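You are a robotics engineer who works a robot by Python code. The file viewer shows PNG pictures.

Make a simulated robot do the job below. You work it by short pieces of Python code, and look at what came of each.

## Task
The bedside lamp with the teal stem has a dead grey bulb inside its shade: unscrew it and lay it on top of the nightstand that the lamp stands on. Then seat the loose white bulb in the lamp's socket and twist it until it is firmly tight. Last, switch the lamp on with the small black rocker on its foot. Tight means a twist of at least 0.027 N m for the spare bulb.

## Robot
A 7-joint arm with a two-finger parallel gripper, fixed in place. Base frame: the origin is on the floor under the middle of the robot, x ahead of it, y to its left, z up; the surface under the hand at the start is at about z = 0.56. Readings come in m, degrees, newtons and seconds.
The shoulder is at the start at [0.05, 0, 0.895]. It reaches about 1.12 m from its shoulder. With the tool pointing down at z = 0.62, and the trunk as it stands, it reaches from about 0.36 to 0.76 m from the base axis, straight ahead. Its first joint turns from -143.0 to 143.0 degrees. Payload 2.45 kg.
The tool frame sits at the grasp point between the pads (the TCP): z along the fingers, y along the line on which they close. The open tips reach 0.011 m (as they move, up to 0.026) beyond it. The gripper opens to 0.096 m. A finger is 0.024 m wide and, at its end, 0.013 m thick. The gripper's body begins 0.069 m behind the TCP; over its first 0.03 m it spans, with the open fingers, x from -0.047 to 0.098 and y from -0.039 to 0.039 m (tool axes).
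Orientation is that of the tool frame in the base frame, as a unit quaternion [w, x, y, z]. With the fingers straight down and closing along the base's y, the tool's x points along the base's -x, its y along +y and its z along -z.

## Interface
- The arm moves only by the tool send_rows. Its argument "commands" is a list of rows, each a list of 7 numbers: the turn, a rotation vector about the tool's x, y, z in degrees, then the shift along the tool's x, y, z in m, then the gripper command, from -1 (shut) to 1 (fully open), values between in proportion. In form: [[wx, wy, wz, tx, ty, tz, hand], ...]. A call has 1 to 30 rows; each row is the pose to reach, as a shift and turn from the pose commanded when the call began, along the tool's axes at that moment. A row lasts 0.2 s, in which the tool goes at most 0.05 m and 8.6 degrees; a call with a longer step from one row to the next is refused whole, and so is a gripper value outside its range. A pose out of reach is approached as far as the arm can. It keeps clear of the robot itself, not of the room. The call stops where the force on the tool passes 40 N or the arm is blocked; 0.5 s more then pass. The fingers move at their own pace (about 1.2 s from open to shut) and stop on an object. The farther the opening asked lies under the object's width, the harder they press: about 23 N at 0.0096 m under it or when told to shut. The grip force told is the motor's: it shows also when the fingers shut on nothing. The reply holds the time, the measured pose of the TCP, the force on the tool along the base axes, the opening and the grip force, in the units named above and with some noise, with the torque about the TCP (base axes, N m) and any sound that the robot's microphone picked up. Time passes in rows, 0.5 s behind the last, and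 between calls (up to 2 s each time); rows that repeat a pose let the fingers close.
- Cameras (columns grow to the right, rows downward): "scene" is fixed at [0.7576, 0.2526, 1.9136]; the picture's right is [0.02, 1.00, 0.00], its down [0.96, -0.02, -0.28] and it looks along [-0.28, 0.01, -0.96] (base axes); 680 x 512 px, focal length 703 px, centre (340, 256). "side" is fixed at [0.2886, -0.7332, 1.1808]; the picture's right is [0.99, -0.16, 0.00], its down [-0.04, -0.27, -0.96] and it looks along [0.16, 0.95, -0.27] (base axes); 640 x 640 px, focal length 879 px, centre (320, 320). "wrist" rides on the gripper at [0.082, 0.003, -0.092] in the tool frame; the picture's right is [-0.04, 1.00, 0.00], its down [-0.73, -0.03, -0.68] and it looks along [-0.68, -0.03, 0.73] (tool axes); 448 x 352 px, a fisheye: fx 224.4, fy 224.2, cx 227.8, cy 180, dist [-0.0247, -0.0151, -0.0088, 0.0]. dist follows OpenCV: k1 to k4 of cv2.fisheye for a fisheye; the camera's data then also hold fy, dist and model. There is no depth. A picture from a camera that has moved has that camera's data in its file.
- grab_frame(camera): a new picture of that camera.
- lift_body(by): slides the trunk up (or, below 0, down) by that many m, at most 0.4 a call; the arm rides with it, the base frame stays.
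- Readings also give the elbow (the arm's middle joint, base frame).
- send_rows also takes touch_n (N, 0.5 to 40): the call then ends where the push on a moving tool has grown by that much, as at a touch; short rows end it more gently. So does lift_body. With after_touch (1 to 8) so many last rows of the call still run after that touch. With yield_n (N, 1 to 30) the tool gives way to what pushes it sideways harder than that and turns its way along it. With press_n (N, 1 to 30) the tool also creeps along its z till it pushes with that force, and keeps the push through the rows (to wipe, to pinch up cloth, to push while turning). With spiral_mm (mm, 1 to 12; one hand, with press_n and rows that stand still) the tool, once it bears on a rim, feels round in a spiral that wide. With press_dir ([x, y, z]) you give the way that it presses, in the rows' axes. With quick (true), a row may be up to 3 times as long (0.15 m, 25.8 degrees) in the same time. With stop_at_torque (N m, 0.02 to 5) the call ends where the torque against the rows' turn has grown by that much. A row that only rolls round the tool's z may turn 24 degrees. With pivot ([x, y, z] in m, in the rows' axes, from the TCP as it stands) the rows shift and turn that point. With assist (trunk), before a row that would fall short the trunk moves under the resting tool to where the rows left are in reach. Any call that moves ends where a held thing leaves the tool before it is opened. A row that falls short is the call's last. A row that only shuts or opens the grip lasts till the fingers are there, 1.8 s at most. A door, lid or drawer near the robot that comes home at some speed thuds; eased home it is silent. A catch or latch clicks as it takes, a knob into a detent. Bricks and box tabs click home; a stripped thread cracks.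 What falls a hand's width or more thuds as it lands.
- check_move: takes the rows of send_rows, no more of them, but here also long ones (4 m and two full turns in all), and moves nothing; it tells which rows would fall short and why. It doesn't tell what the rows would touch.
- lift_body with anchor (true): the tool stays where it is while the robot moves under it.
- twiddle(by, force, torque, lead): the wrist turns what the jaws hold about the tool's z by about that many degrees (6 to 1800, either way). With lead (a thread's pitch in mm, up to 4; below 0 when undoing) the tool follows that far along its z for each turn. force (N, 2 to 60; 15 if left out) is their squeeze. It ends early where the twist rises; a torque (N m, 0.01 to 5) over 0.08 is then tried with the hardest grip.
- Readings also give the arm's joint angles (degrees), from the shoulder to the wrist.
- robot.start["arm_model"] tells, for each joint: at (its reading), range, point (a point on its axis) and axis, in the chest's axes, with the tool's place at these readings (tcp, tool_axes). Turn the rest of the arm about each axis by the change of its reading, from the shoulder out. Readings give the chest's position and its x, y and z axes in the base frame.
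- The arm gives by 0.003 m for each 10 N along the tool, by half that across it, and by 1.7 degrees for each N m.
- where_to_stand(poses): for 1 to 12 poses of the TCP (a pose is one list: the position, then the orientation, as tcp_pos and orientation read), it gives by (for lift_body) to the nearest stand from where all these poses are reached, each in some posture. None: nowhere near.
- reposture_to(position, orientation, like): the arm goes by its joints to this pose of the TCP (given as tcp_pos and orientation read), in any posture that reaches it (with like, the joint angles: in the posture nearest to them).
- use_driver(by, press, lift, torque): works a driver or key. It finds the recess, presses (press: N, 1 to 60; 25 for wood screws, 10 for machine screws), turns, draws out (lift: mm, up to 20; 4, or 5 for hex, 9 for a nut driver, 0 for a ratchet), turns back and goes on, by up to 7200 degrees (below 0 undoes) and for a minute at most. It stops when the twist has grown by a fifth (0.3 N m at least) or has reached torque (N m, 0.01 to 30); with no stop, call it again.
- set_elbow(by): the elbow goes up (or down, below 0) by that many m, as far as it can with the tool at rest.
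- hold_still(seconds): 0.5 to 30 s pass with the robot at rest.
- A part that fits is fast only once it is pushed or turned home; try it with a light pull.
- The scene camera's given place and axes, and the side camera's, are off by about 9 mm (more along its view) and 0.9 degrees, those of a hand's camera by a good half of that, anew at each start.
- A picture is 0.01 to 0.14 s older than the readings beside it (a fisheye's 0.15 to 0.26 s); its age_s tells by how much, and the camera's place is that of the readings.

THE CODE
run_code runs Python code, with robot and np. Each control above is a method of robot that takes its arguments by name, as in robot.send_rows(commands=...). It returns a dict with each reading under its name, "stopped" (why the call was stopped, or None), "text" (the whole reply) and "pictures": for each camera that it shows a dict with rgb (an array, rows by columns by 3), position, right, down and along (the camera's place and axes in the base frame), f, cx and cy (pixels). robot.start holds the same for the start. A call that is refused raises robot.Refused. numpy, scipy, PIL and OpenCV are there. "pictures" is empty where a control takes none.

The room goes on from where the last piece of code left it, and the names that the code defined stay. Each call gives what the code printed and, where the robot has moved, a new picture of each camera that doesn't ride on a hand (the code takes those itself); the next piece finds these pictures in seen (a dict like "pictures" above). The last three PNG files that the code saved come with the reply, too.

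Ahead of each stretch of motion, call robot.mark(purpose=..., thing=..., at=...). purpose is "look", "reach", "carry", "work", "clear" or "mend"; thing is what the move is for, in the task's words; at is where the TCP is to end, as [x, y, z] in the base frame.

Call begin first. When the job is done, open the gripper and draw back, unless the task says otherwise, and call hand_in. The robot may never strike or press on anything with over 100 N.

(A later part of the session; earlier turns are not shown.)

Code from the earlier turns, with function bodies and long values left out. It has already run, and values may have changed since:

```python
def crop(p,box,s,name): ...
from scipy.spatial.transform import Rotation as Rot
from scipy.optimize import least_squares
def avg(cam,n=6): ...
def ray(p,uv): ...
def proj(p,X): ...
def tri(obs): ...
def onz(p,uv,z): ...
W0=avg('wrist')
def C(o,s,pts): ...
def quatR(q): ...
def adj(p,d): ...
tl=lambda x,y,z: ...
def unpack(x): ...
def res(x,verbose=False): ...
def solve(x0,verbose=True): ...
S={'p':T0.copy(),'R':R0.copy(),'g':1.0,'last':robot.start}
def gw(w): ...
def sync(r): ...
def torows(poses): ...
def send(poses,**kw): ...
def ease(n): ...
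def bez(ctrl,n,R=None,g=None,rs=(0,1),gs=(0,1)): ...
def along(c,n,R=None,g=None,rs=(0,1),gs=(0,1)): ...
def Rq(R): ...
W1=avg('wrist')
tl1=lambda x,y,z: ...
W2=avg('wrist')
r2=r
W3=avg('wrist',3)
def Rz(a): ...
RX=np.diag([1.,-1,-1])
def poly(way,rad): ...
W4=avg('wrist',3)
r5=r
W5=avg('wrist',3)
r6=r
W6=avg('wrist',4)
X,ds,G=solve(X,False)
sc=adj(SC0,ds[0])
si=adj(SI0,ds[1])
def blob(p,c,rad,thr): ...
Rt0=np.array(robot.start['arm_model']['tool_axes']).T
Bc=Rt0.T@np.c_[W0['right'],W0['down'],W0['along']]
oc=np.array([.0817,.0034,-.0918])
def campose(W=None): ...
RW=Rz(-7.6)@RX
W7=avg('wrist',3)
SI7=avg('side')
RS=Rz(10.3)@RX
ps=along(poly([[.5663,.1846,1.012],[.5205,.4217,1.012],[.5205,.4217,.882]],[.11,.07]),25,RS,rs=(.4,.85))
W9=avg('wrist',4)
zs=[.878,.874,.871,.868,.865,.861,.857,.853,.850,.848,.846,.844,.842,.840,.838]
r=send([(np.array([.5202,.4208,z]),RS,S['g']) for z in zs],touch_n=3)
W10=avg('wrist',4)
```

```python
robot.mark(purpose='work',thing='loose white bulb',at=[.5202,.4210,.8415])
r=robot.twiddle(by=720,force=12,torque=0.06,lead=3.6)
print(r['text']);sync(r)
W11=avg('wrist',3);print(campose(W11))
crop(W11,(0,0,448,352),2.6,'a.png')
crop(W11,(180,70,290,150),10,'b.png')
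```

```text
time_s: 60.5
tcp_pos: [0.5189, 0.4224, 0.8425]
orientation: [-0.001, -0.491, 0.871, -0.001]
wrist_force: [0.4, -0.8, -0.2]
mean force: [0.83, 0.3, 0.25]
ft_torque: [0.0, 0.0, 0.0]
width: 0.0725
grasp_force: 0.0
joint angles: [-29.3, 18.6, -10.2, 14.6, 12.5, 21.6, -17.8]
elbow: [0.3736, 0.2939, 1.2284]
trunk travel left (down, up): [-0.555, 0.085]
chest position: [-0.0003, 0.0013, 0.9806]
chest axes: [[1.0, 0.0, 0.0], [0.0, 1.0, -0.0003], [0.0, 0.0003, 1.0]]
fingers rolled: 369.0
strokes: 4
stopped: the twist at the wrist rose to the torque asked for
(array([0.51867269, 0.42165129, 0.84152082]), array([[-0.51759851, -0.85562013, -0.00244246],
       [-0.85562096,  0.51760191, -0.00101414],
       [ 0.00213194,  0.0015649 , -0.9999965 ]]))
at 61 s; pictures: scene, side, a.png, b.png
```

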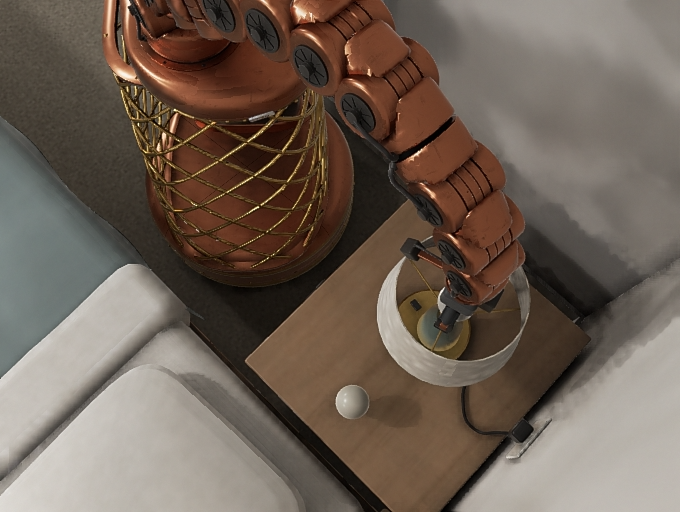

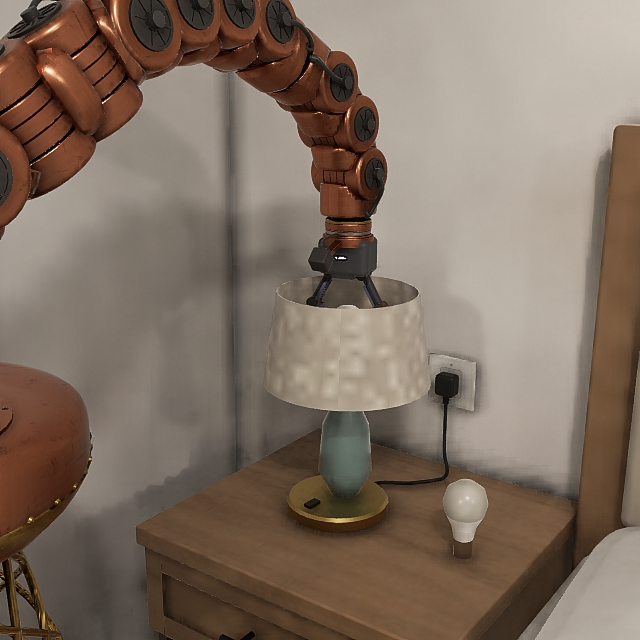

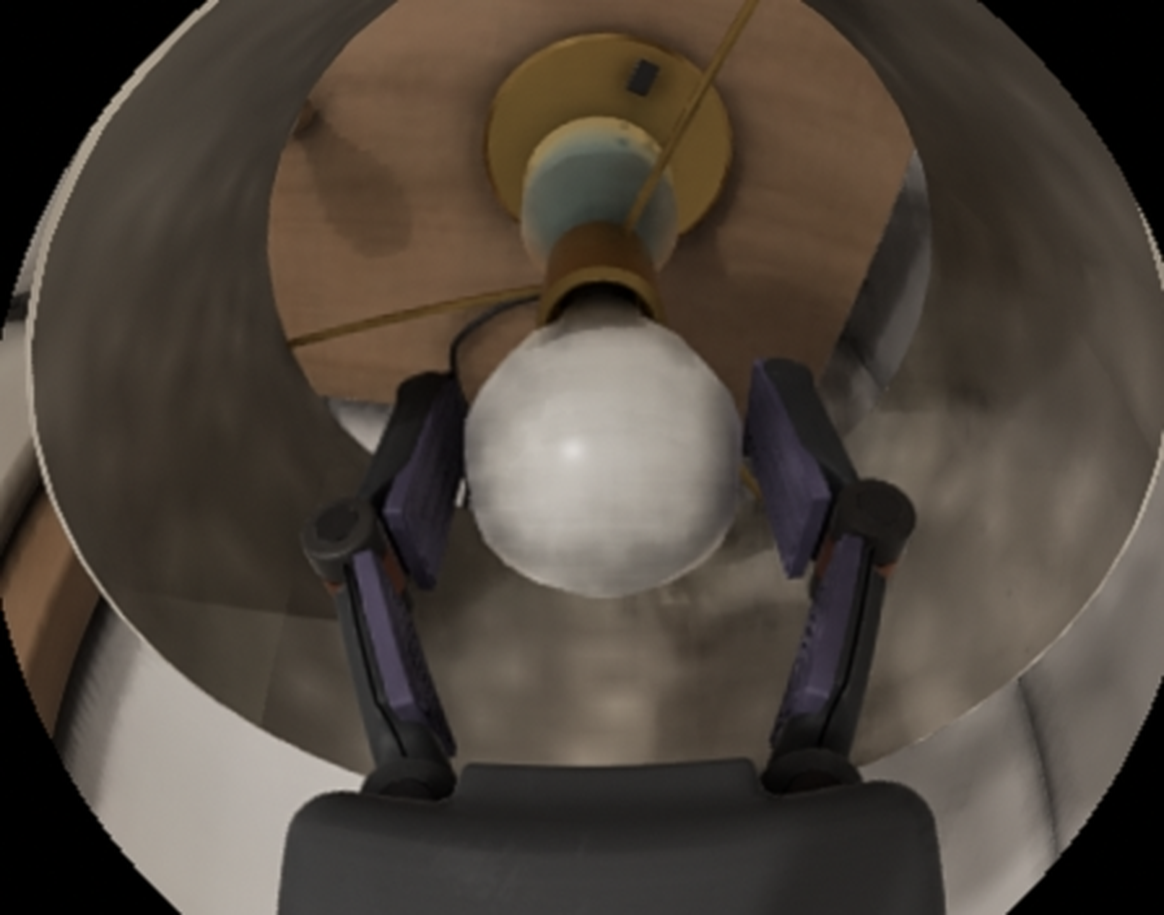

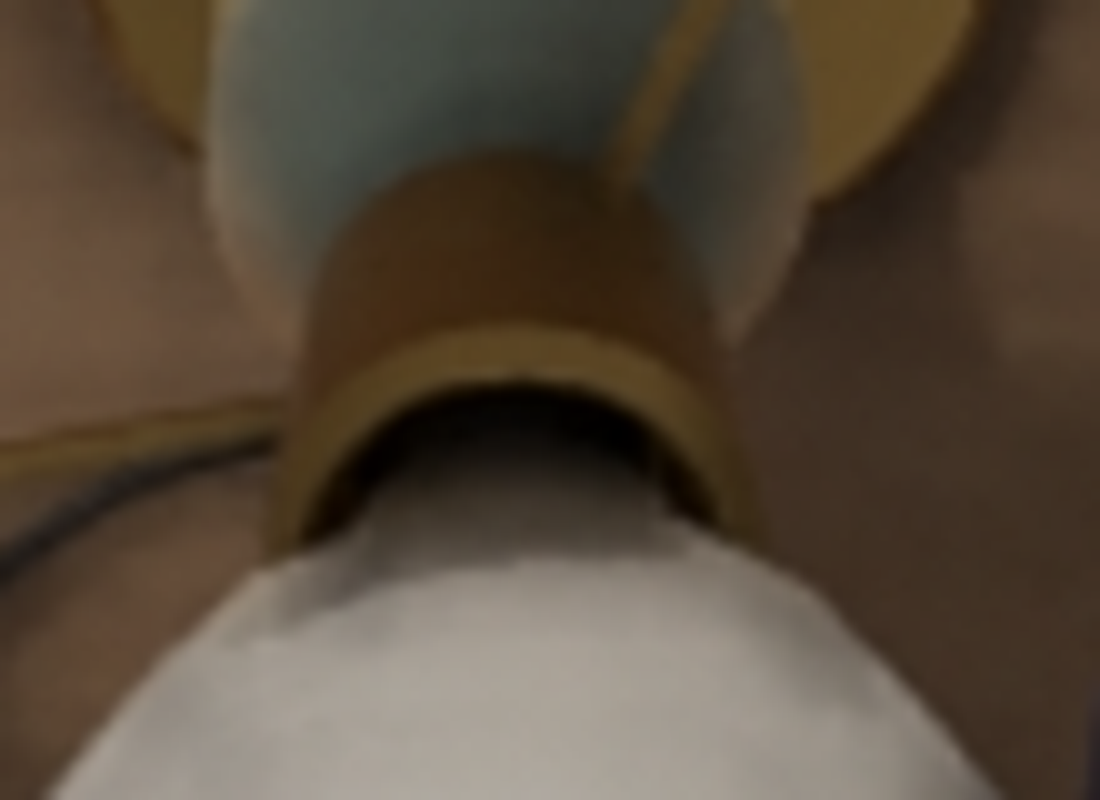

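```python
SC11=avg('scene',12);SI11=avg('side',12);W11=avg('wrist',10)
def cropg(p,box,s,name,gain=1.6):
    q=dict(p);q['rgb']=255*np.clip(p['rgb']/255*gain,0,1)**.7;crop(q,box,s,name)
cropg(SC11,(400,290,430,320),28,'a.png')
cropg(SI11,(296,489,328,517),28,'b.png')
cropg(W11,(232,15,262,45),28,'c.png')
```

```text
at 61 s; pictures: a.png, b.png, c.png
```

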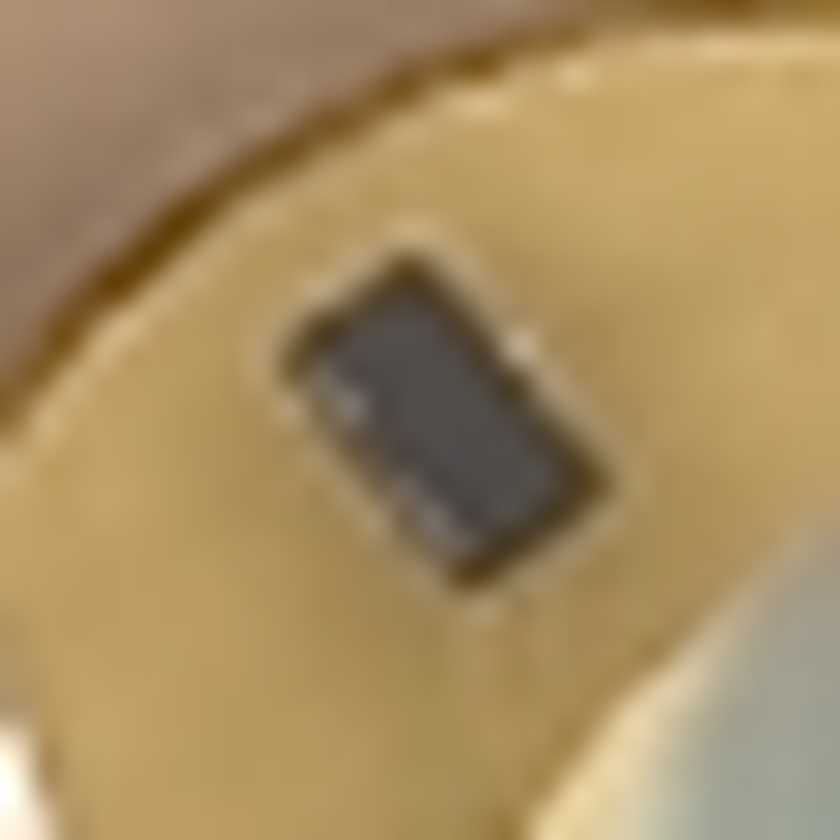

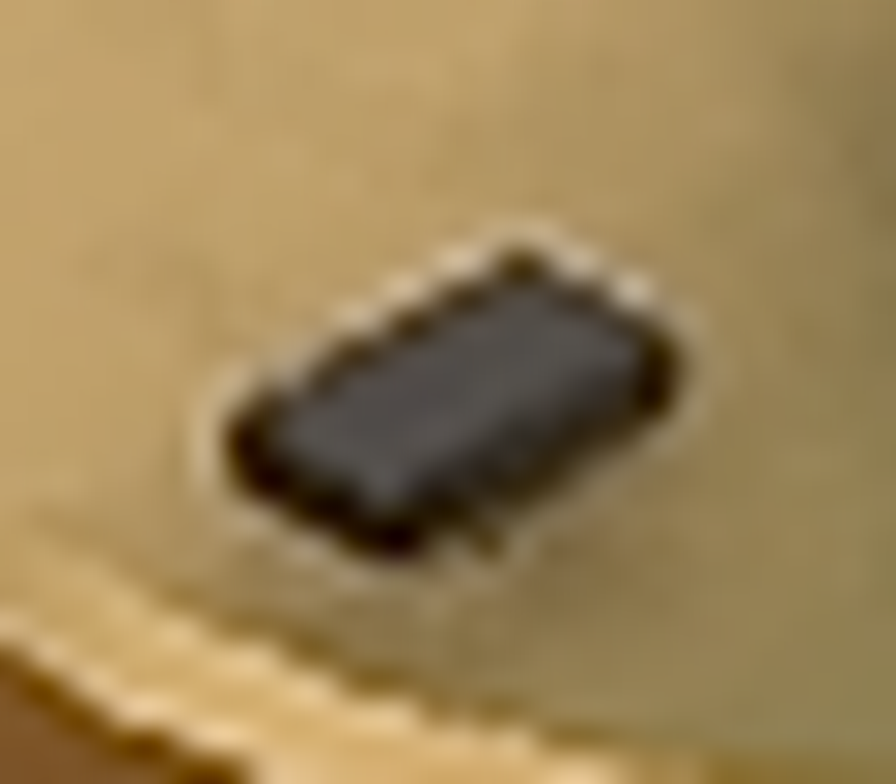

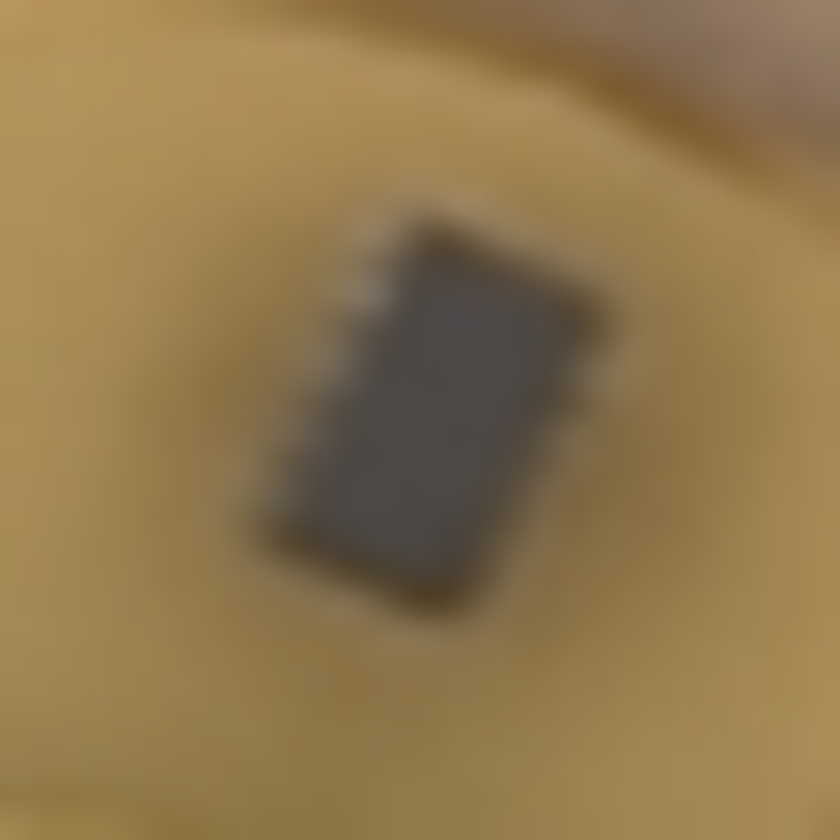

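```python
w11=adj(W11,ds[2])
# corner order: outer/-side, outer/+side, inner/+side, inner/-side
obs=[(sc,C((400,290),28,[(275,362),(410,248),(618,482),(462,597)])),
(si,C((296,489),28,[(390,500),(222,425),(522,245),(682,340)])),
(w11,C((232,15),28,[(420,205),(618,305),(455,625),(245,535)]))]
def corners(x):
    R=Rot.from_euler('ZY',[x[3],-x[4]]).as_matrix()
    return x[:3]+np.array([[-1,-1,0],[-1,1,0],[1,1,0],[1,-1,0]])*[x[5]/2,x[6]/2,0]@R.T
def fitk(obs,x0):
    def rr(x):
        c=corners(x);o=[]
        for p,uv in obs:
            e=proj(p,c)-uv;m=e.mean(0);o+=list((e-m).ravel()/.4)+list(m/.7)
        return o
    s=least_squares(rr,x0,x_scale=[.001]*3+[.05,.05,.001,.001]);sd=np.sqrt(np.diag(np.linalg.inv(s.jac.T@s.jac)))
    print(s.x[:3].round(4),'yaw, inner end up by',np.degrees(s.x[3:5]).round(1),'+-',np.degrees(sd[3:5]).round(1),s.x[5:].round(4),s.cost)
    return s.x
K=fitk(obs,[.466,.388,.585,.6,0,.022,.013])
K0=fitk([(sc,C((385,275),10,[(187,328),(230,280),(313,354),(268,404)])),(si,C((303,492),28,[(415,520),(225,455),(480,248),(665,315)])),(adj(W6,ds[2]),C((85,165),16,[(550,425),(505,500),(305,425),(335,350)]))],[.474,.376,.585,.8,0,.022,.013])
for k in (K0,K): print(np.degrees(np.arctan2(.4213-k[1],.5205-k[0])),np.hypot(.4213-k[1],.5205-k[0]))
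```

```text
[0.4659 0.3876 0.5843] yaw, inner end up by [33.3  6.4] +- [1.  1.9] [0.0211 0.0123] 5.559273424223613
[0.4744 0.3758 0.584 ] yaw, inner end up by [42.7  8.3] +- [1.2 1.5] [0.0211 0.0125] 3.1149159574277117
44.62385828011468 0.06476756359903943
31.690733869535798 0.06417205496708527
at 61 s; pictures: none, as the robot has not moved
```

```python
LA=np.array([.5200,.4215])
az=np.radians(32.5);u=np.array([np.cos(az),np.sin(az),0]);ez=np.array([0,0,1.])
def Rpress(t):
    t=np.radians(t);z=u*np.sin(t)-ez*np.cos(t);x=-u*np.cos(t)-ez*np.sin(t)
    return np.c_[x,np.cross(z,x),z]
RK=Rpress(50)
CP=K[:3]+u*.0065+[0,0,.0008]
TK=CP-RK@np.array([.012,0,.026]);print(CP,TK)
def box(x0,x1,y0,y1,z0,z1,n=6):
    return np.array(np.meshgrid(np.linspace(x0,x1,n),np.linspace(y0,y1,n),np.linspace(z0,z1,n))).reshape(3,-1).T
def cyl(r,z0,z1):
    a=np.linspace(0,2*np.pi,24);return np.array([[r*np.cos(t),r*np.sin(t),z] for t in a for z in np.linspace(z0,z1,6)])
def hand(w): return np.r_[box(-.012,.012,-w/2-.013,w/2+.013,-.02,.026),box(-.016,.016,-w/2-.024,w/2+.024,-.07,-.015),box(-.047,.03,-.039,.039,-.13,-.069),box(.03,.11,-.015,.015,-.13,-.08),cyl(.033,-.16,-.13),cyl(.045,-.19,-.155),cyl(.06,-.26,-.19)]
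def clear(p,R,g):
    H=p+hand((g+1)*.048)@R.T;q=np.c_[np.hypot(*(H[:,:2]-LA).T),H[:,2]]
    def seg(a,b):
        a=np.array(a);b=np.array(b);t=np.clip((q-a)@(b-a)/((b-a)@(b-a)),0,1);return np.linalg.norm(q-a-t[:,None]*(b-a),axis=1).min()
    return round(seg((.119,.755),(.0987,.889)),3),round(min(seg((.02,.58),(.041,.63)),seg((.041,.63),(.037,.70))),3),round(H[:,2].min()-.557,3)
S['p'],S['R']=campose(W11);S['p']=(S['p']+np.array(r['tcp_pos']))/2;S['g']=gw(.0725)
HV=TK+[0,0,.013]
out=np.r_[LA,0]-u*.205
c=poly([[S['p'][0],S['p'][1],.955],out+[0,0,.955],out+[0,0,.665],HV],[.06,.07,.07])
PS=along(c,30,RK,-1,rs=(.3,.86),gs=(.16,.55))
for p,R,g in PS: print(p.round(3),round(g,2),[float(a) for a in clear(p,R,g)])
print(robot.check_move(commands=torows(PS))['text'])
print(robot.check_move(commands=torows(PS[1:]+[(TK-[0,0,.006],RK,-1)]))['text'])
```

```text
[0.47137829 0.39108068 0.58509703] [0.46108579 0.38452364 0.61100204]
[0.519 0.422 0.844] 0.51 [0.035, 0.118, 0.261]
[0.519 0.422 0.849] 0.51 [0.035, 0.124, 0.266]
[0.519 0.422 0.859] 0.51 [0.035, 0.133, 0.276]
[0.519 0.422 0.871] 0.51 [0.035, 0.146, 0.288]
[0.519 0.422 0.888] 0.51 [0.038, 0.162, 0.305]
[0.518 0.422 0.907] 0.51 [0.046, 0.181, 0.324]
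[0.513 0.418 0.929] 0.51 [0.044, 0.203, 0.345]
[0.499 0.409 0.947] 0.49 [0.043, 0.221, 0.364]
[0.477 0.395 0.955] 0.33 [0.041, 0.228, 0.371]
[0.451 0.379 0.955] 0.16 [0.04, 0.23, 0.372]
[0.425 0.361 0.955] -0.02 [0.04, 0.235, 0.372]
[0.397 0.343 0.955] -0.21 [0.047, 0.245, 0.37]
[0.369 0.326 0.945] -0.4 [0.065, 0.251, 0.359]
[0.351 0.314 0.917] -0.6 [0.078, 0.24, 0.332]
[0.347 0.311 0.882] -0.81 [0.078, 0.217, 0.296]
[0.347 0.311 0.847] -1.0 [0.073, 0.193, 0.261]
[0.347 0.311 0.811] -1.0 [0.067, 0.172, 0.225]
[0.347 0.311 0.777] -1.0 [0.061, 0.155, 0.191]
[0.347 0.311 0.744] -1.0 [0.065, 0.145, 0.158]
[0.349 0.312 0.712] -1.0 [0.079, 0.139, 0.127]
[0.357 0.318 0.684] -1.0 [0.087, 0.127, 0.1]
[0.373 0.328 0.663] -1.0 [0.076, 0.107, 0.078]
[0.391 0.339 0.65 ] -1.0 [0.062, 0.085, 0.06]
[0.409 0.351 0.643] -1.0 [0.048, 0.063, 0.053]
[0.424 0.361 0.637] -1.0 [0.04, 0.045, 0.047]
[0.437 0.369 0.633] -1.0 [0.033, 0.03, 0.043]
[0.448 0.376 0.629] -1.0 [0.028, 0.019, 0.039]
[0.455 0.381 0.626] -1.0 [0.025, 0.012, 0.036]
[0.46  0.384 0.625] -1.0 [0.023, 0.008, 0.035]
[0.461 0.385 0.624] -1.0 [0.022, 0.006, 0.034]
would fall short: row 17, 18, 19, 20, 21, 22, 23, 24, 25 (row 17: joint 4 at its end (1 is at the shoulder); short by 0.033 m and 5.0 degrees; another posture of the arm reaches the last pose; with assist the robot looks for a place from which the rows are in reach)
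would fall short: row 16, 17, 18, 19, 20, 21, 22, 23, 24 (row 16: joint 4 at its end (1 is at the shoulder); short by 0.033 m and 5.0 degrees; another posture of the arm reaches the last pose; with assist the robot looks for a place from which the rows are in reach)
at 61 s; pictures: scene, side
```

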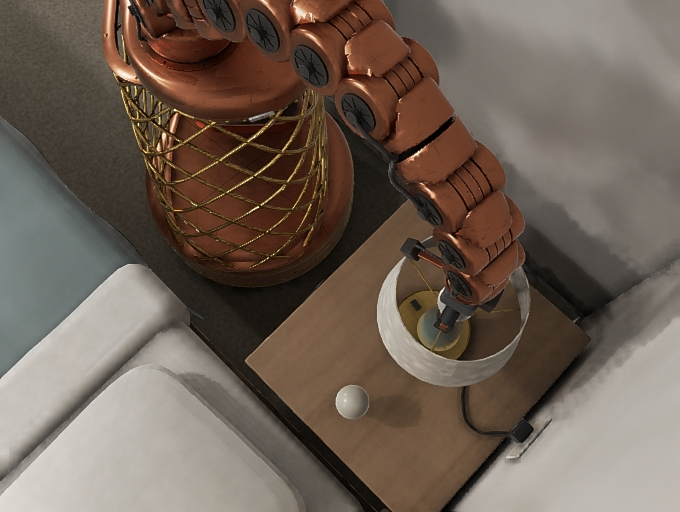

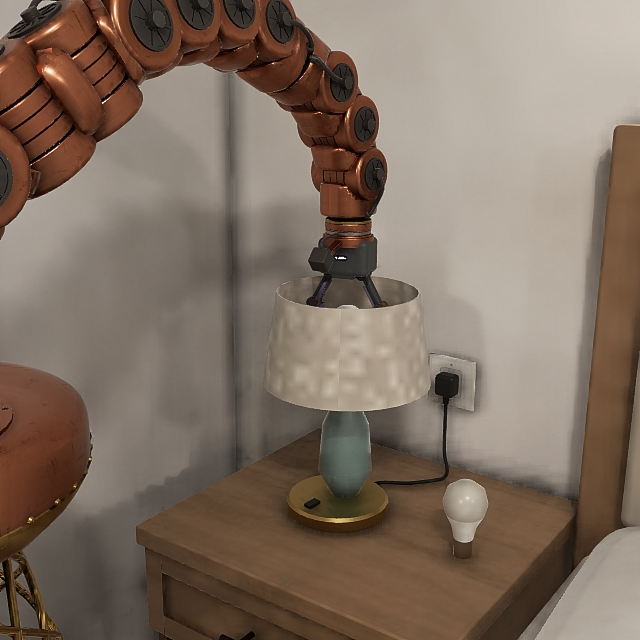

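```python
def rm(ax,a):
    c,s=np.cos(a),np.sin(a)
    return np.array({'x':[[1,0,0],[0,c,-s],[0,s,c]],'y':[[c,0,s],[0,1,0],[-s,0,c]],'z':[[c,-s,0],[s,c,0],[0,0,1]]}[ax])
def fk(q,cz=.9806):
    q=np.radians(q);p=np.array([.0497,.001,cz]);R=rm('z',-q[0]);Ps=[p]
    for ax,j,L in [('y',1,.07)]*3+[('x',2,.07)]*2+[('y',3,.07)]*4+[('z',4,.061),('y',5,.07),('y',5,.07),('y',5,.06),('z',6,.1516)]:
        R=R@rm(ax,q[j]);p=p+R[:,2]*L;Ps.append(p)
    return p,R,np.array(Ps)
for rr in (robot.start,r2,r5,r6,r):
    p,R,_=fk(rr['joint angles']);print((p-rr['tcp_pos']).round(4),np.degrees(Rot.from_matrix(R.T@quatR(rr['orientation'])).magnitude()).round(1))
lim=np.array(robot.start['arm_model']['range']);wq=np.array([1,1.7,1.4,2,1,1.7,1])
def ik(p,R,q,cz=.9806):
    q=np.array(q,float)
    def e(q):
        a,b,_=fk(q,cz);return np.r_[a-p,.2*Rot.from_matrix(b@R.T).as_rotvec()]
    for _ in range(8):
        e0=e(q)
        if np.linalg.norm(e0)<3e-4: break
        J=np.array([(e(q+np.eye(7)[i]*.01)-e0)/.01 for i in range(7)]).T/wq
        q-=J.T@np.linalg.solve(J@J.T+1e-8*np.eye(6),e0)/wq
    return q
def armclear(q,cz=.9806):
    Ps=fk(q,cz)[2][:13];H=np.concatenate([np.linspace(a,b,4) for a,b in zip(Ps[:-1],Ps[1:])])
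    qq=np.c_[np.hypot(*(H[:,:2]-LA).T),H[:,2]];a=np.array((.119,.755));b=np.array((.0987,.889))
    t=np.clip((qq-a)@(b-a)/((b-a)@(b-a)),0,1);return np.linalg.norm(qq-a-t[:,None]*(b-a),axis=1).min()-.062
def Rpress(t,a):
    t=np.radians(t);a=np.radians(a);v=np.array([np.cos(a),np.sin(a),0]);z=v*np.sin(t)-ez*np.cos(t);x=-v*np.cos(t)-ez*np.sin(t)
    return np.c_[x,np.cross(z,x),z]
q0=r['joint angles']
for t in (46,50,54):
  for a in (33,45,55):
    R=Rpress(t,a);T=CP-R@np.array([.012,0,.026])+[0,0,.008]
    q=ik(T,R,[-38,18,0,33,0,-18,0]);print(t,a,q.round(0),round(armclear(q),3),[float(x) for x in clear(T,R,-1)])
print(robot.where_to_stand(poses=[list(p)+Rq(R) for p,R,g in PS[14::2]])['text'])
```

```text
[0.0017 0.0026 0.0043] 0.3
[0.001  0.0026 0.0009] 0.1
[0.0036 0.0017 0.0014] 0.1
[0.0036 0.0021 0.0027] 0.4
[0.0009 0.0004 0.0027] 0.1
46 33 [-50.  24.   2.  31.  11. -21.   3.] 0.04 [0.015, 0.007, 0.036]
46 45 [-41.  24.  -1.  31.  -2. -21.  -0.] 0.039 [0.014, 0.006, 0.036]
46 55 [-34.  24.  -3.  31. -14. -20.  -3.] 0.036 [0.012, 0.004, 0.036]
50 33 [-50.  25.   2.  31.  12. -23.   3.] 0.051 [0.026, 0.008, 0.029]
50 45 [-41.  25.  -1.  32.  -2. -24.  -1.] 0.05 [0.025, 0.007, 0.029]
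50 55 [-33.  25.  -3.  31. -14. -23.  -4.] 0.047 [0.023, 0.005, 0.029]
54 33 [-51.  25.   3.  32.  12. -26.   4.] 0.062 [0.036, 0.009, 0.019]
54 45 [-41.  25.  -1.  32.  -3. -26.  -1.] 0.061 [0.035, 0.007, 0.019]
54 55 [-32.  25.  -3.  32. -15. -25.  -5.] 0.059 [0.033, 0.006, 0.019]
by: -0.4
at 61 s; pictures: scene, side
```

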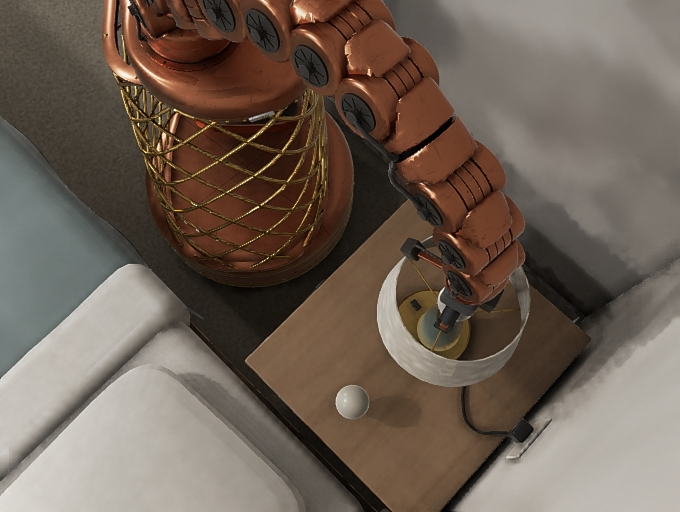

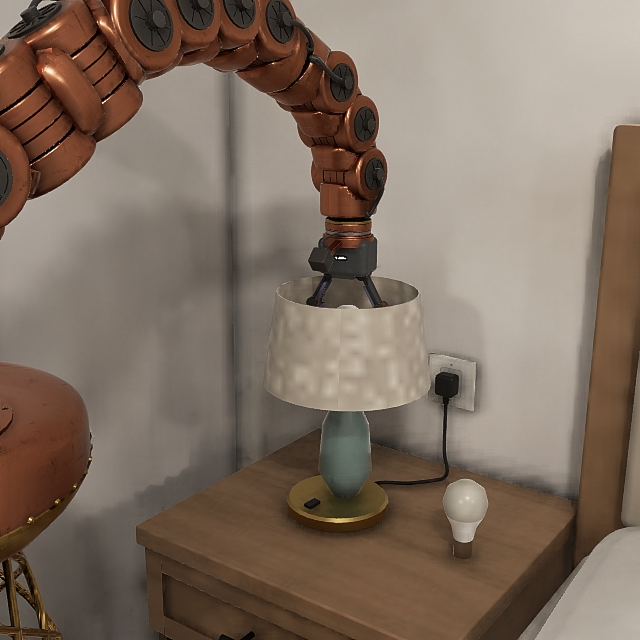

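```python
A=42.;v=np.array([np.cos(np.radians(A)),np.sin(np.radians(A)),0])
RK=Rpress(50,A);CP=K[:3]+u*.0062+[0,0,.0008];TK=CP-RK@np.array([.012,0,.026]);HV=TK+[0,0,.011]-v*.004
out=np.r_[LA,0]-np.array([np.cos(np.radians(40)),np.sin(np.radians(40)),0])*.185
c=poly([[S['p'][0],S['p'][1],.95],out+[0,0,.95],out+[0,0,.665],HV],[.055,.065,.09])
RV=Rpress(0,A)
base=along(c,30,RV,-1,rs=(.12,.5),gs=(.17,.55))
PS=[]
for p,R,g in base:
    rad=np.hypot(*(p[:2]-LA))
    if p[2]<.84 and rad>.05:
        d=np.linalg.norm(p-HV);t=50*np.clip(1-d/.21,0,1)**1.6;R=Rpress(t,A)
    PS.append((p,R,g))
q=q0;Rp=S['R']
for p,R,g in PS:
    q=ik(p,R,q);print(p.round(3),round(np.degrees(Rot.from_matrix(Rp.T@R).magnitude()),1),[float(a) for a in clear(p,R,g)],q.round(0),round(armclear(q),3));Rp=R
print(robot.check_move(commands=torows(PS))['text'])
print(robot.check_move(commands=torows(PS[1:]+[(TK-[0,0,.006],RK,-1)]))['text'])
```

```text
[0.519 0.422 0.844] 0.0 [0.035, 0.118, 0.261] [-29.  19. -10.  15.  13.  21. -18.] 0.131
[0.519 0.422 0.849] 0.0 [0.035, 0.123, 0.266] [-29.  18. -10.  15.  13.  22. -18.] 0.135
[0.519 0.422 0.857] 0.0 [0.036, 0.132, 0.274] [-29.  18. -10.  15.  13.  22. -18.] 0.143
[0.519 0.422 0.869] 0.0 [0.035, 0.143, 0.286] [-29.  18. -10.  14.  13.  23. -18.] 0.153
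[0.519 0.422 0.884] 0.0 [0.037, 0.158, 0.301] [-29.  18. -10.  14.  13.  23. -18.] 0.167
[0.519 0.422 0.902] 0.0 [0.045, 0.176, 0.319] [-29.  17. -10.  14.  13.  24. -18.] 0.183
[0.515 0.419 0.923] 0.4 [0.045, 0.197, 0.339] [-30.  16. -10.  14.  13.  25. -18.] 0.2
[0.504 0.41  0.941] 1.6 [0.043, 0.215, 0.358] [-30.  15.  -9.  15.  14.  25. -17.] 0.213
[0.486 0.394 0.949] 1.8 [0.04, 0.223, 0.366] [-31.  14.  -9.  17.  15.  24. -17.] 0.215
[0.465 0.376 0.95 ] 1.9 [0.035, 0.225, 0.367] [-31.  12.  -9.  19.  16.  22. -17.] 0.212
[0.443 0.357 0.95 ] 2.1 [0.035, 0.229, 0.367] [-33.  11.  -9.  21.  18.  21. -17.] 0.211
[0.419 0.337 0.949] 2.2 [0.039, 0.238, 0.366] [-34.   9.  -9.  23.  19.  20. -16.] 0.212
[0.396 0.318 0.94 ] 2.2 [0.056, 0.241, 0.357] [-36.   8.  -9.  26.  21.  18. -16.] 0.208
[0.382 0.305 0.914] 2.3 [0.069, 0.229, 0.331] [-37.   8.  -9.  28.  22.  16. -16.] 0.188
[0.378 0.303 0.881] 2.3 [0.068, 0.206, 0.298] [-38.   9.  -9.  29.  24.  14. -15.] 0.16
[0.378 0.303 0.848] 0.0 [0.048, 0.183, 0.265] [-38.  10.  -8.  29.  24.  12. -16.] 0.13
[0.378 0.303 0.816] 0.0 [0.038, 0.163, 0.233] [-39.  11.  -7.  29.  25.  10. -16.] 0.101
[0.378 0.303 0.784] 0.6 [0.034, 0.148, 0.201] [-40.  13.  -6.  30.  25.   8. -18.] 0.076
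[0.378 0.303 0.753] 2.6 [0.033, 0.137, 0.169] [-41.  14.  -4.  31.  25.   5. -20.] 0.062
[0.38  0.305 0.724] 3.7 [0.031, 0.13, 0.14] [-42.  15.  -1.  31.  24.   1. -23.] 0.056
[0.386 0.31  0.697] 4.7 [0.025, 0.118, 0.113] [-44.  16.   3.  32.  22.  -3. -25.] 0.057
[0.396 0.319 0.675] 5.5 [0.017, 0.102, 0.09] [-45.  17.   7.  32.  17.  -7. -28.] 0.059
[0.407 0.33  0.658] 6.0 [0.015, 0.083, 0.073] [-46.  19.  11.  33.  11. -10. -28.] 0.06
[0.419 0.342 0.646] 6.1 [0.014, 0.064, 0.061] [-47.  20.  14.  33.   4. -14. -28.] 0.06
[0.431 0.353 0.638] 5.8 [0.016, 0.047, 0.052] [-47.  21.  16.  33.  -2. -16. -27.] 0.06
[0.441 0.362 0.632] 5.1 [0.017, 0.033, 0.047] [-48.  22.  17.  33.  -7. -19. -25.] 0.058
[0.449 0.37  0.628] 4.2 [0.02, 0.023, 0.044] [-49.  23.  18.  32. -11. -20. -23.] 0.057
[0.454 0.376 0.624] 3.2 [0.022, 0.016, 0.041] [-49.  24.  18.  32. -13. -22. -22.] 0.055
[0.458 0.379 0.623] 1.9 [0.025, 0.012, 0.034] [-50.  24.  18.  32. -15. -23. -21.] 0.055
[0.459 0.38  0.622] 0.7 [0.025, 0.01, 0.032] [-50.  24.  18.  32. -15. -23. -21.] 0.054
every row is in reach
every row is in reach
at 61 s; pictures: scene, side
```

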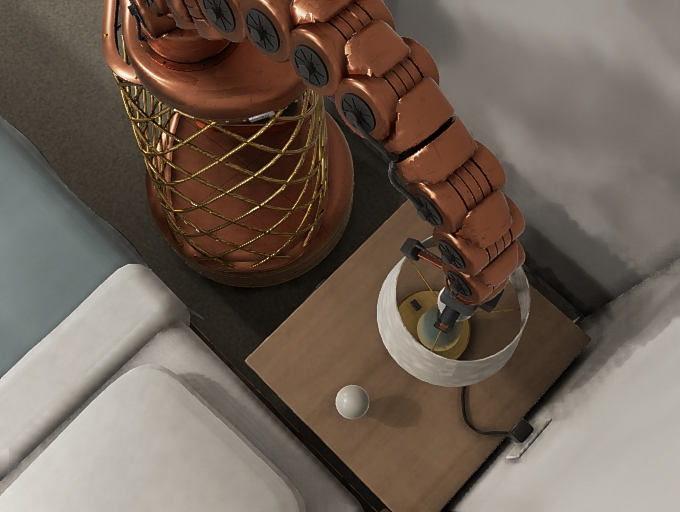

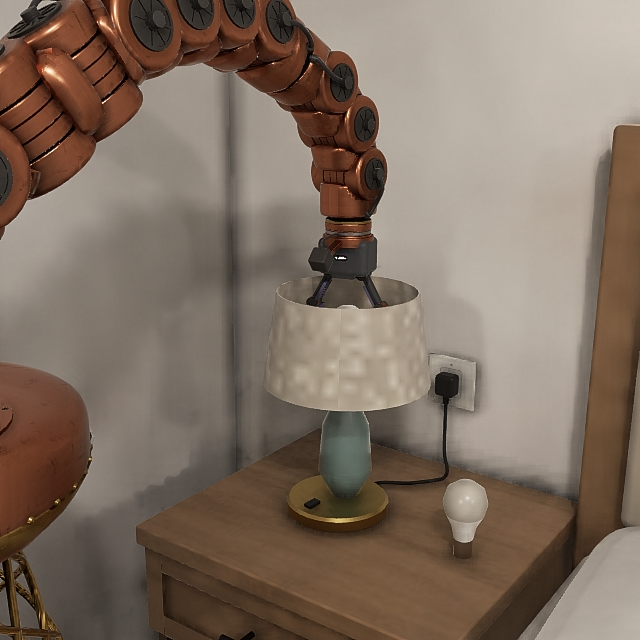

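```python
HV=TK+[0,0,.011]-v*.008
out=np.r_[LA,0]-np.array([np.cos(np.radians(40)),np.sin(np.radians(40)),0])*.19
def plan2():
    c=poly([[S['p'][0],S['p'][1],.95],out+[0,0,.95],out+[0,0,.655],HV],[.035,.065,.085])
    PS=[]
    for p,R,g in along(c,28,RV,-1,rs=(.02,.45),gs=(.05,.45)):
        if p[2]<.84:
            d=np.linalg.norm(p-HV);R=Rpress(50*np.clip(1-d/.21,0,1)**1.45,A)
        PS.append((p,R,g))
    return PS
up=bez([[S['p'][0],S['p'][1],.912]],5,g=gw(.076))
keep=dict(S);S['p']=up[-1][0];PS=plan2();S.update(keep)
print([float(clear(*x)[0]) for x in PS])
t=robot.check_move(commands=torows(up[-1:]+PS))['text'];print(t)
if t.startswith('every'):
    robot.mark(purpose='clear',thing='loose white bulb',at=list(map(float,up[-1][0])))
    r=send(up)
    robot.mark(purpose='reach',thing='small black rocker',at=list(map(float,HV)))
    r=send(plan2());r12=r
    W12=avg('wrist',5);SI12=avg('side');SC12=avg('scene');print(campose(W12),HV)
    cropg(W12,(0,0,448,352),2.6,'a.png',1.2)
    cropg(SI12,(250,440,370,540),10,'b.png',1.3)
    cropg(W12,(180,110,290,200),10,'c.png',1.4)
```

```text
[0.047, 0.047, 0.048, 0.049, 0.049, 0.043, 0.036, 0.035, 0.035, 0.044, 0.061, 0.074, 0.073, 0.053, 0.043, 0.039, 0.039, 0.039, 0.035, 0.029, 0.026, 0.025, 0.023, 0.023, 0.025, 0.026, 0.027, 0.028]
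every row is in reach
time_s: 61.9
tcp_pos: [0.5196, 0.4224, 0.9157]
orientation: [0.0, -0.491, 0.871, -0.001]
wrist_force: [0.0, -0.4, 0.2]
ft_torque: [-0.01, 0.0, 0.06]
width: 0.0755
grasp_force: 0.0
joint angles: [-29.1, 17.1, -9.7, 13.2, 12.4, 24.9, -17.6]
elbow: [0.362, 0.2838, 1.271]
joints allow a turn about the tool's z of: [190.0, -150.0]
trunk travel left (down, up): [-0.555, 0.085]
chest position: [-0.0003, 0.0012, 0.9805]
chest axes: [[1.0, 0.0, 0.0], [0.0, 1.0, -0.0002], [0.0, 0.0002, 1.0]]
time_s: 68.0
tcp_pos: [0.4575, 0.3761, 0.623]
orientation: [0.393, -0.329, 0.845, 0.152]
wrist_force: [0.4, 0.7, 0.0]
ft_torque: [-0.03, -0.04, 0.01]
width: 0.0002
grasp_force: 18.7
joint angles: [-48.2, 24.2, 15.6, 32.0, -12.7, -23.1, -18.2]
elbow: [0.3805, 0.2233, 1.006]
joints allow a turn about the tool's z of: [210.0, -210.0]
trunk travel left (down, up): [-0.555, 0.085]
chest position: [-0.0003, 0.0012, 0.9806]
chest axes: [[1.0, 0.0, 0.0], [0.0, 1.0, -0.0002], [0.0, 0.0002, 1.0]]
(array([0.45820756, 0.37690377, 0.62357046]), array([[-0.47667951, -0.67246015,  0.56619253],
       [-0.43601066,  0.74012794,  0.51196224],
       [-0.76332912, -0.00282407, -0.64600362]])) [0.456111   0.37740058 0.62200204]
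at 68 s; pictures: scene, side, a.png, b.png, c.png
```

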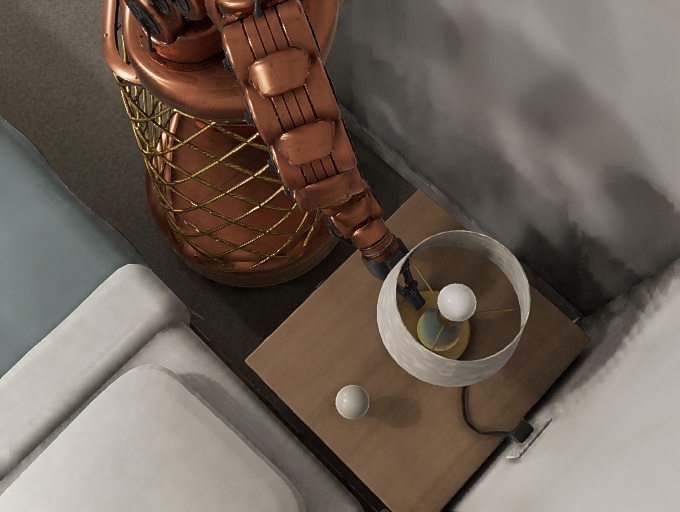

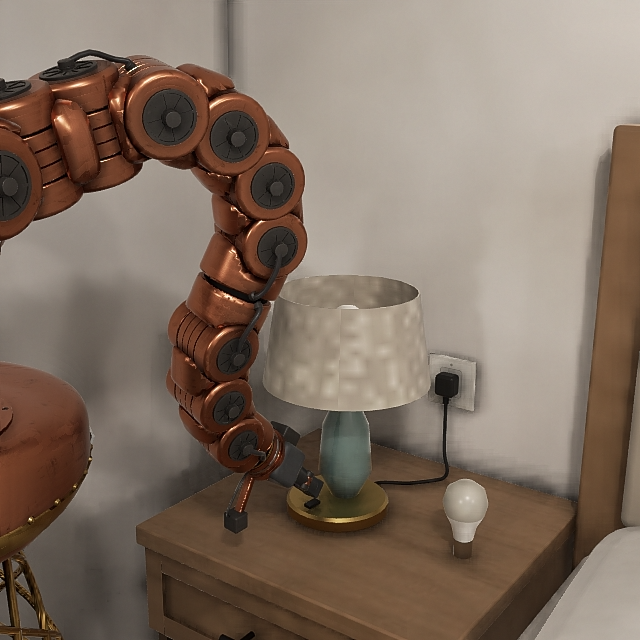

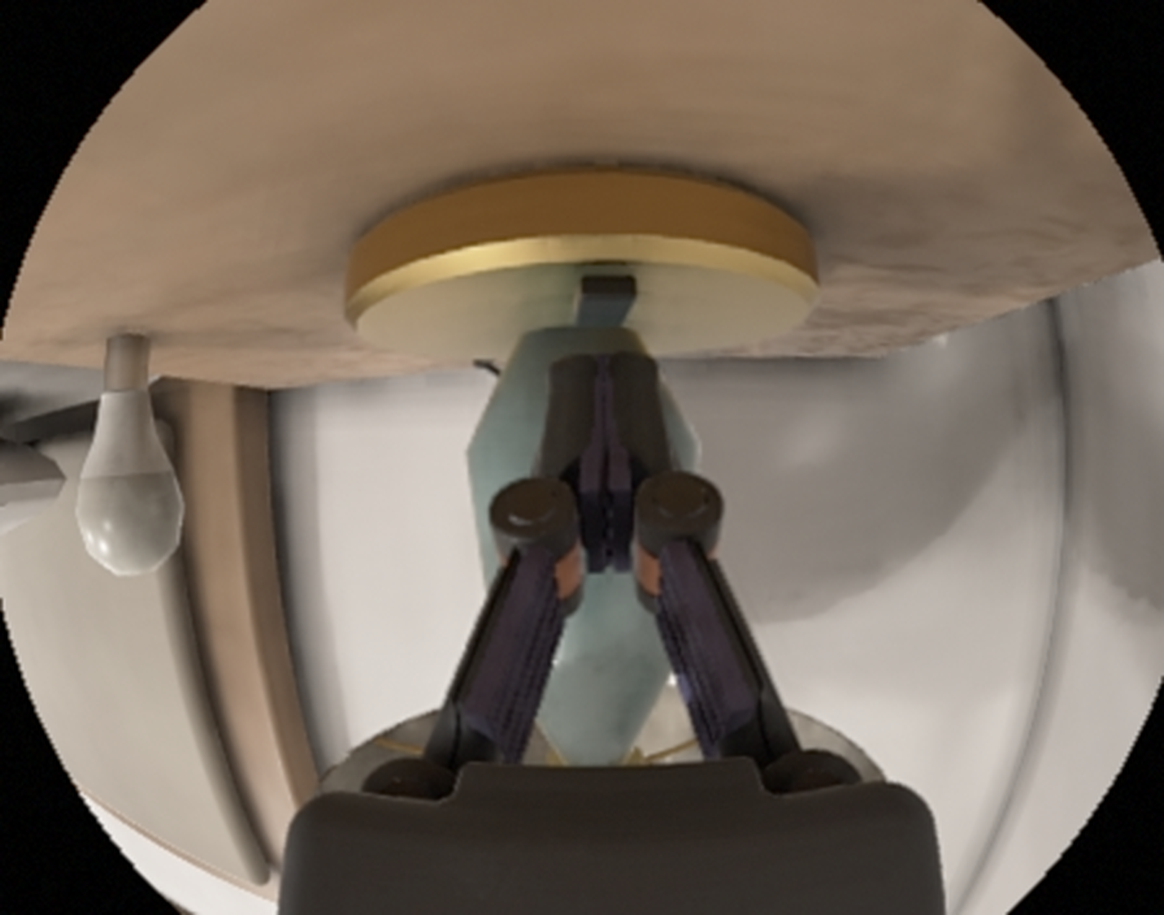

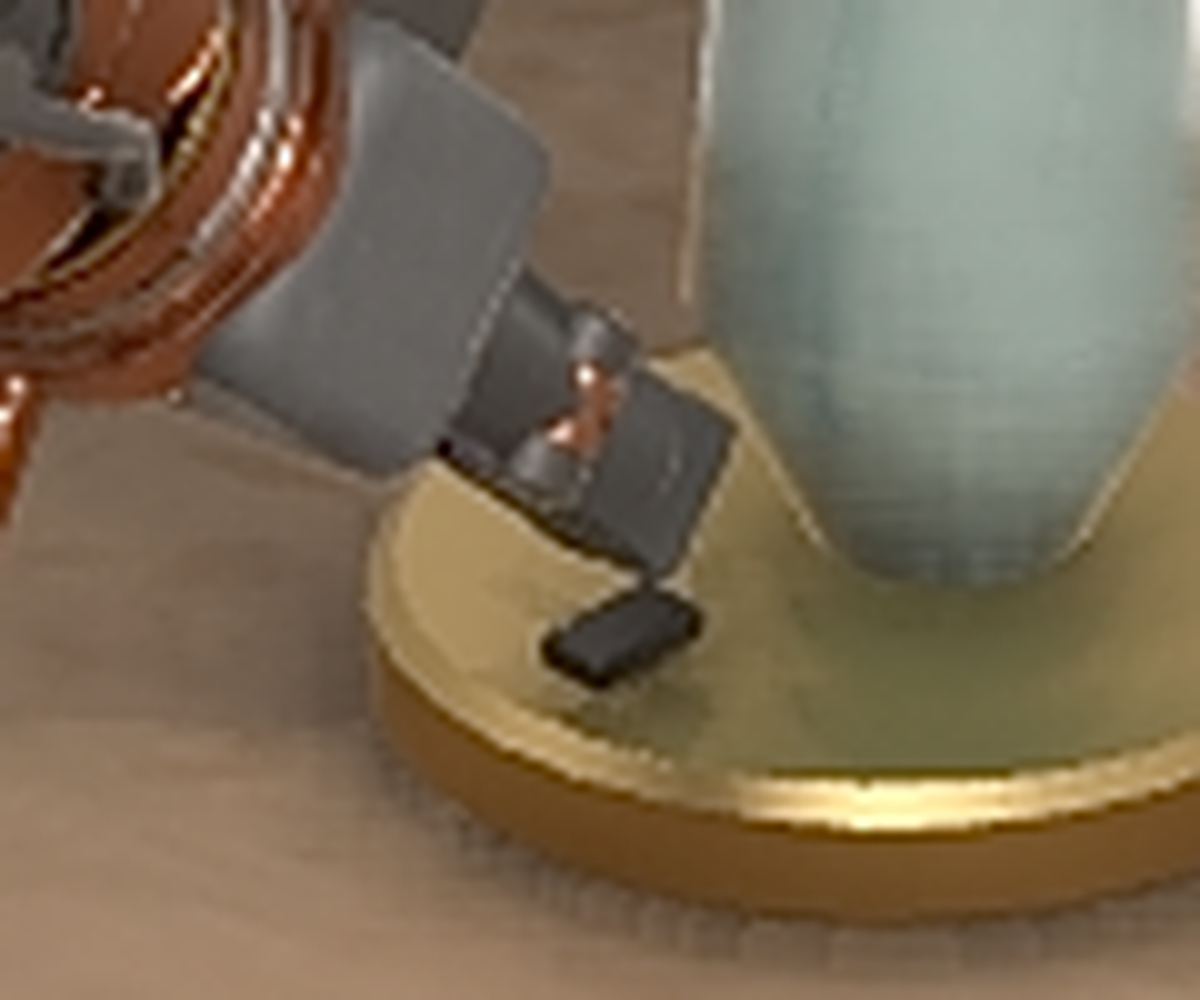

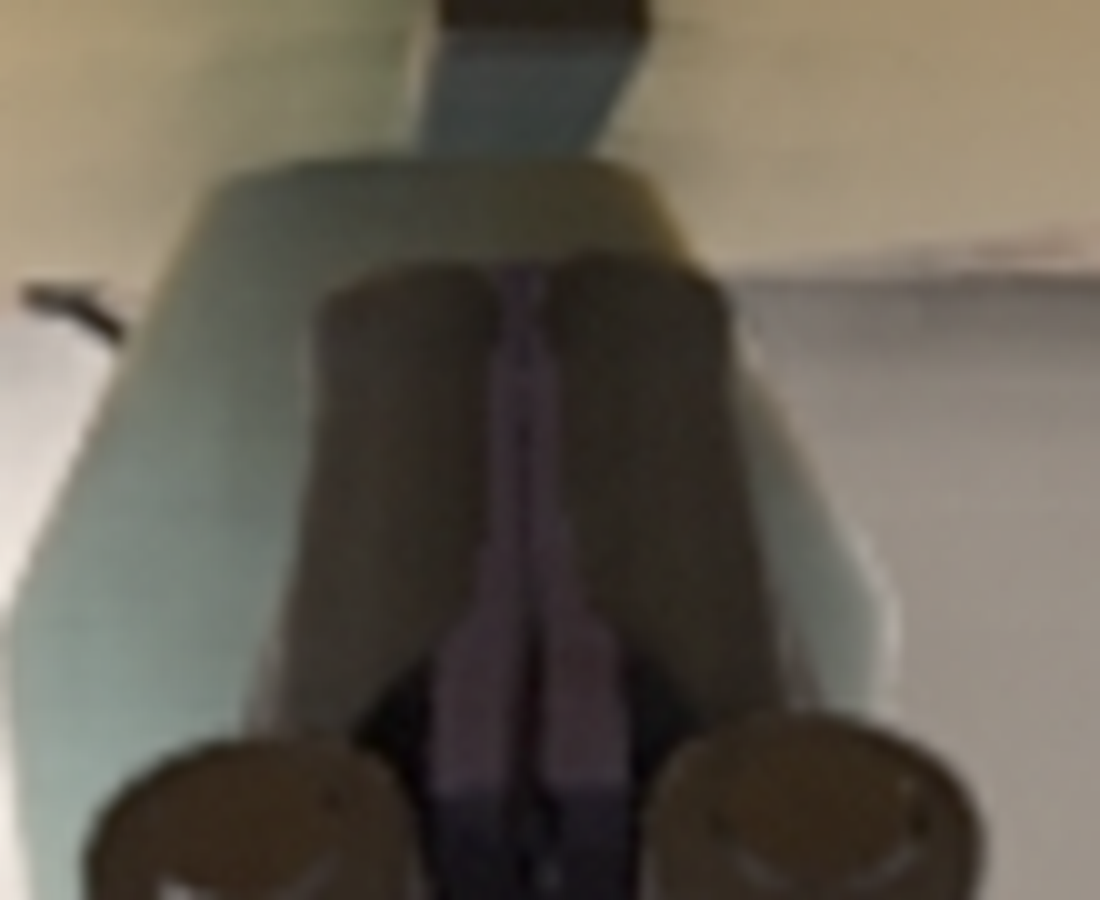

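```python
p,R=campose(W12);p=(p+np.array(r12['tcp_pos']))/2
w12=adj(W12,ds[2])
for tz in (.026,.023):
    E=np.array([p+R@np.array([x,y,tz]) for x,y in((.012,0),(.012,-.009),(-.012,-.009),(-.012,.009))])
    print(E[0],((proj(si,E)-[250,440])*10).round(0).tolist(),((proj(w12,E[0])-[180,110])*10).round(0),((proj(sc,E)-[395,280])*20).round(0).tolist())
print(((proj(si,corners(K))-[250,440])*10).round(0).tolist(),((proj(w12,corners(K))-[180,110])*10).round(0).tolist(),((proj(sc,corners(K))-[395,280])*20).round(0).tolist())
print(CP)
cropg(SC12,(395,280,440,325),20,'a.png',1.8)
```

```text
[0.46685463 0.38458078 0.59732919] [[631.0, 553.0], [680.0, 571.0], [747.0, 416.0], [649.0, 381.0]] [[516. 253.]] [[401.0, 468.0], [333.0, 532.0], [470.0, 607.0], [607.0, 477.0]]
[0.46515605 0.38304489 0.5992672 ] [[621.0, 546.0], [670.0, 565.0], [737.0, 410.0], [639.0, 375.0]] [[517. 280.]] [[385.0, 446.0], [318.0, 510.0], [455.0, 585.0], [592.0, 455.0]]
[[595.0, 672.0], [538.0, 641.0], [645.0, 581.0], [703.0, 610.0]] [[473.0, -23.0], [691.0, -22.0], [626.0, 99.0], [437.0, 101.0]] [[300.0, 438.0], [404.0, 368.0], [536.0, 539.0], [432.0, 611.0]]
[0.47112528 0.39091949 0.58509703]
at 68 s; pictures: a.png
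```

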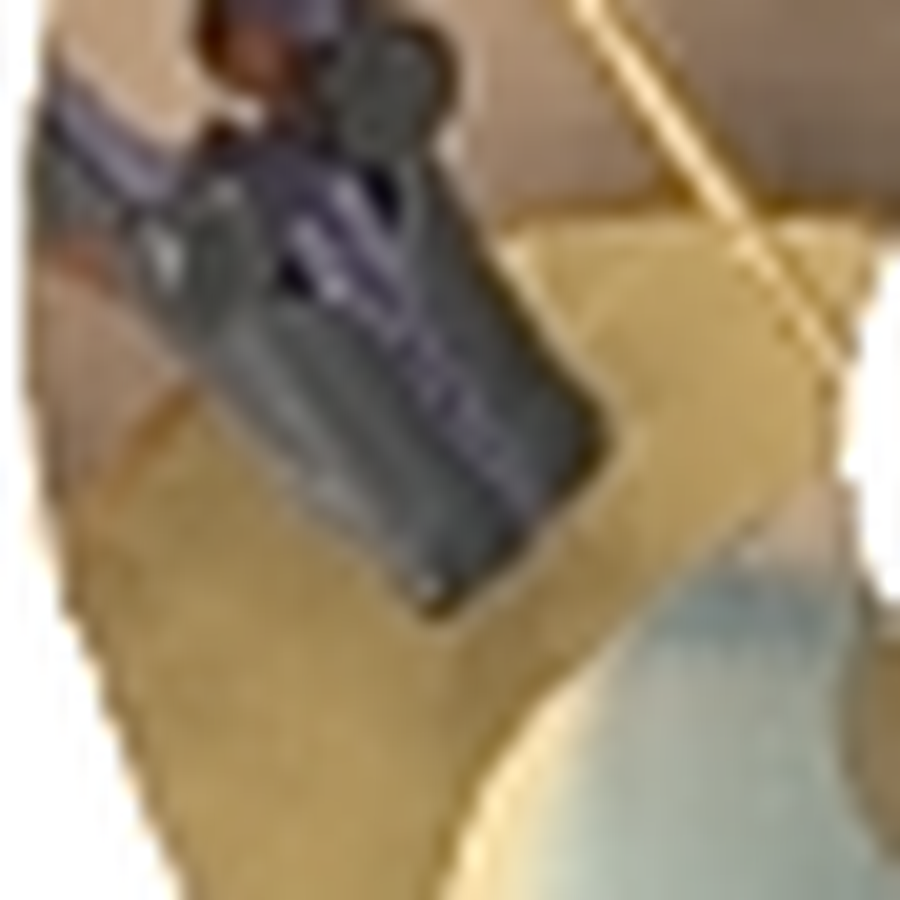

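```python
p0=S['p'].copy();d=np.array([.0061,.0061,0])
robot.mark(purpose='work',thing='small black rocker',at=list(map(float,p0+d-[0,0,.015])))
ps=[(p0+d*a-[0,0,dz],RK,-1) for a,dz in ((.4,.001),(.8,.0035),(1,.0065),(1,.009),(1,.011),(1,.0125),(1,.014),(1,.0155),(1,.017),(1,.0185),(1,.020),(1,.0215))]
r=send(ps,touch_n=6)
W13=avg('wrist',3);SI13=avg('side',4);print(campose(W13))
cropg(SI13,(250,440,370,540),10,'b.png',1.3)
cropg(W13,(180,110,290,200),10,'c.png',1.4)
```

```text
time_s: 69.8
tcp_pos: [0.4638, 0.3839, 0.6139]
orientation: [0.395, -0.329, 0.845, 0.151]
wrist_force: [0.2, -1.0, 1.3]
ft_torque: [-0.02, 0.0, -0.01]
width: 0.0002
grasp_force: 18.8
joint angles: [-49.9, 24.8, 15.9, 31.1, -13.0, -22.6, -16.8]
elbow: [0.3785, 0.2302, 0.9997]
joints allow a turn about the tool's z of: [200.0, -200.0]
trunk travel left (down, up): [-0.555, 0.085]
chest position: [-0.0003, 0.0012, 0.9805]
chest axes: [[1.0, 0.0, 0.0], [0.0, 1.0, -0.0002], [0.0, 0.0002, 1.0]]
heard: click
stopped in row 6: the force on the tool changed by as much as was asked; the commanded pose now lies on the row's line, as far along as the tool got
(array([0.46414965, 0.3839225 , 0.61332011]), array([[-0.47255345, -0.67186271,  0.57034528],
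       [-0.43367443,  0.74065988,  0.51317582],
       [-0.76721556, -0.00484116, -0.64137106]]))
at 70 s; pictures: scene, side, b.png, c.png
```

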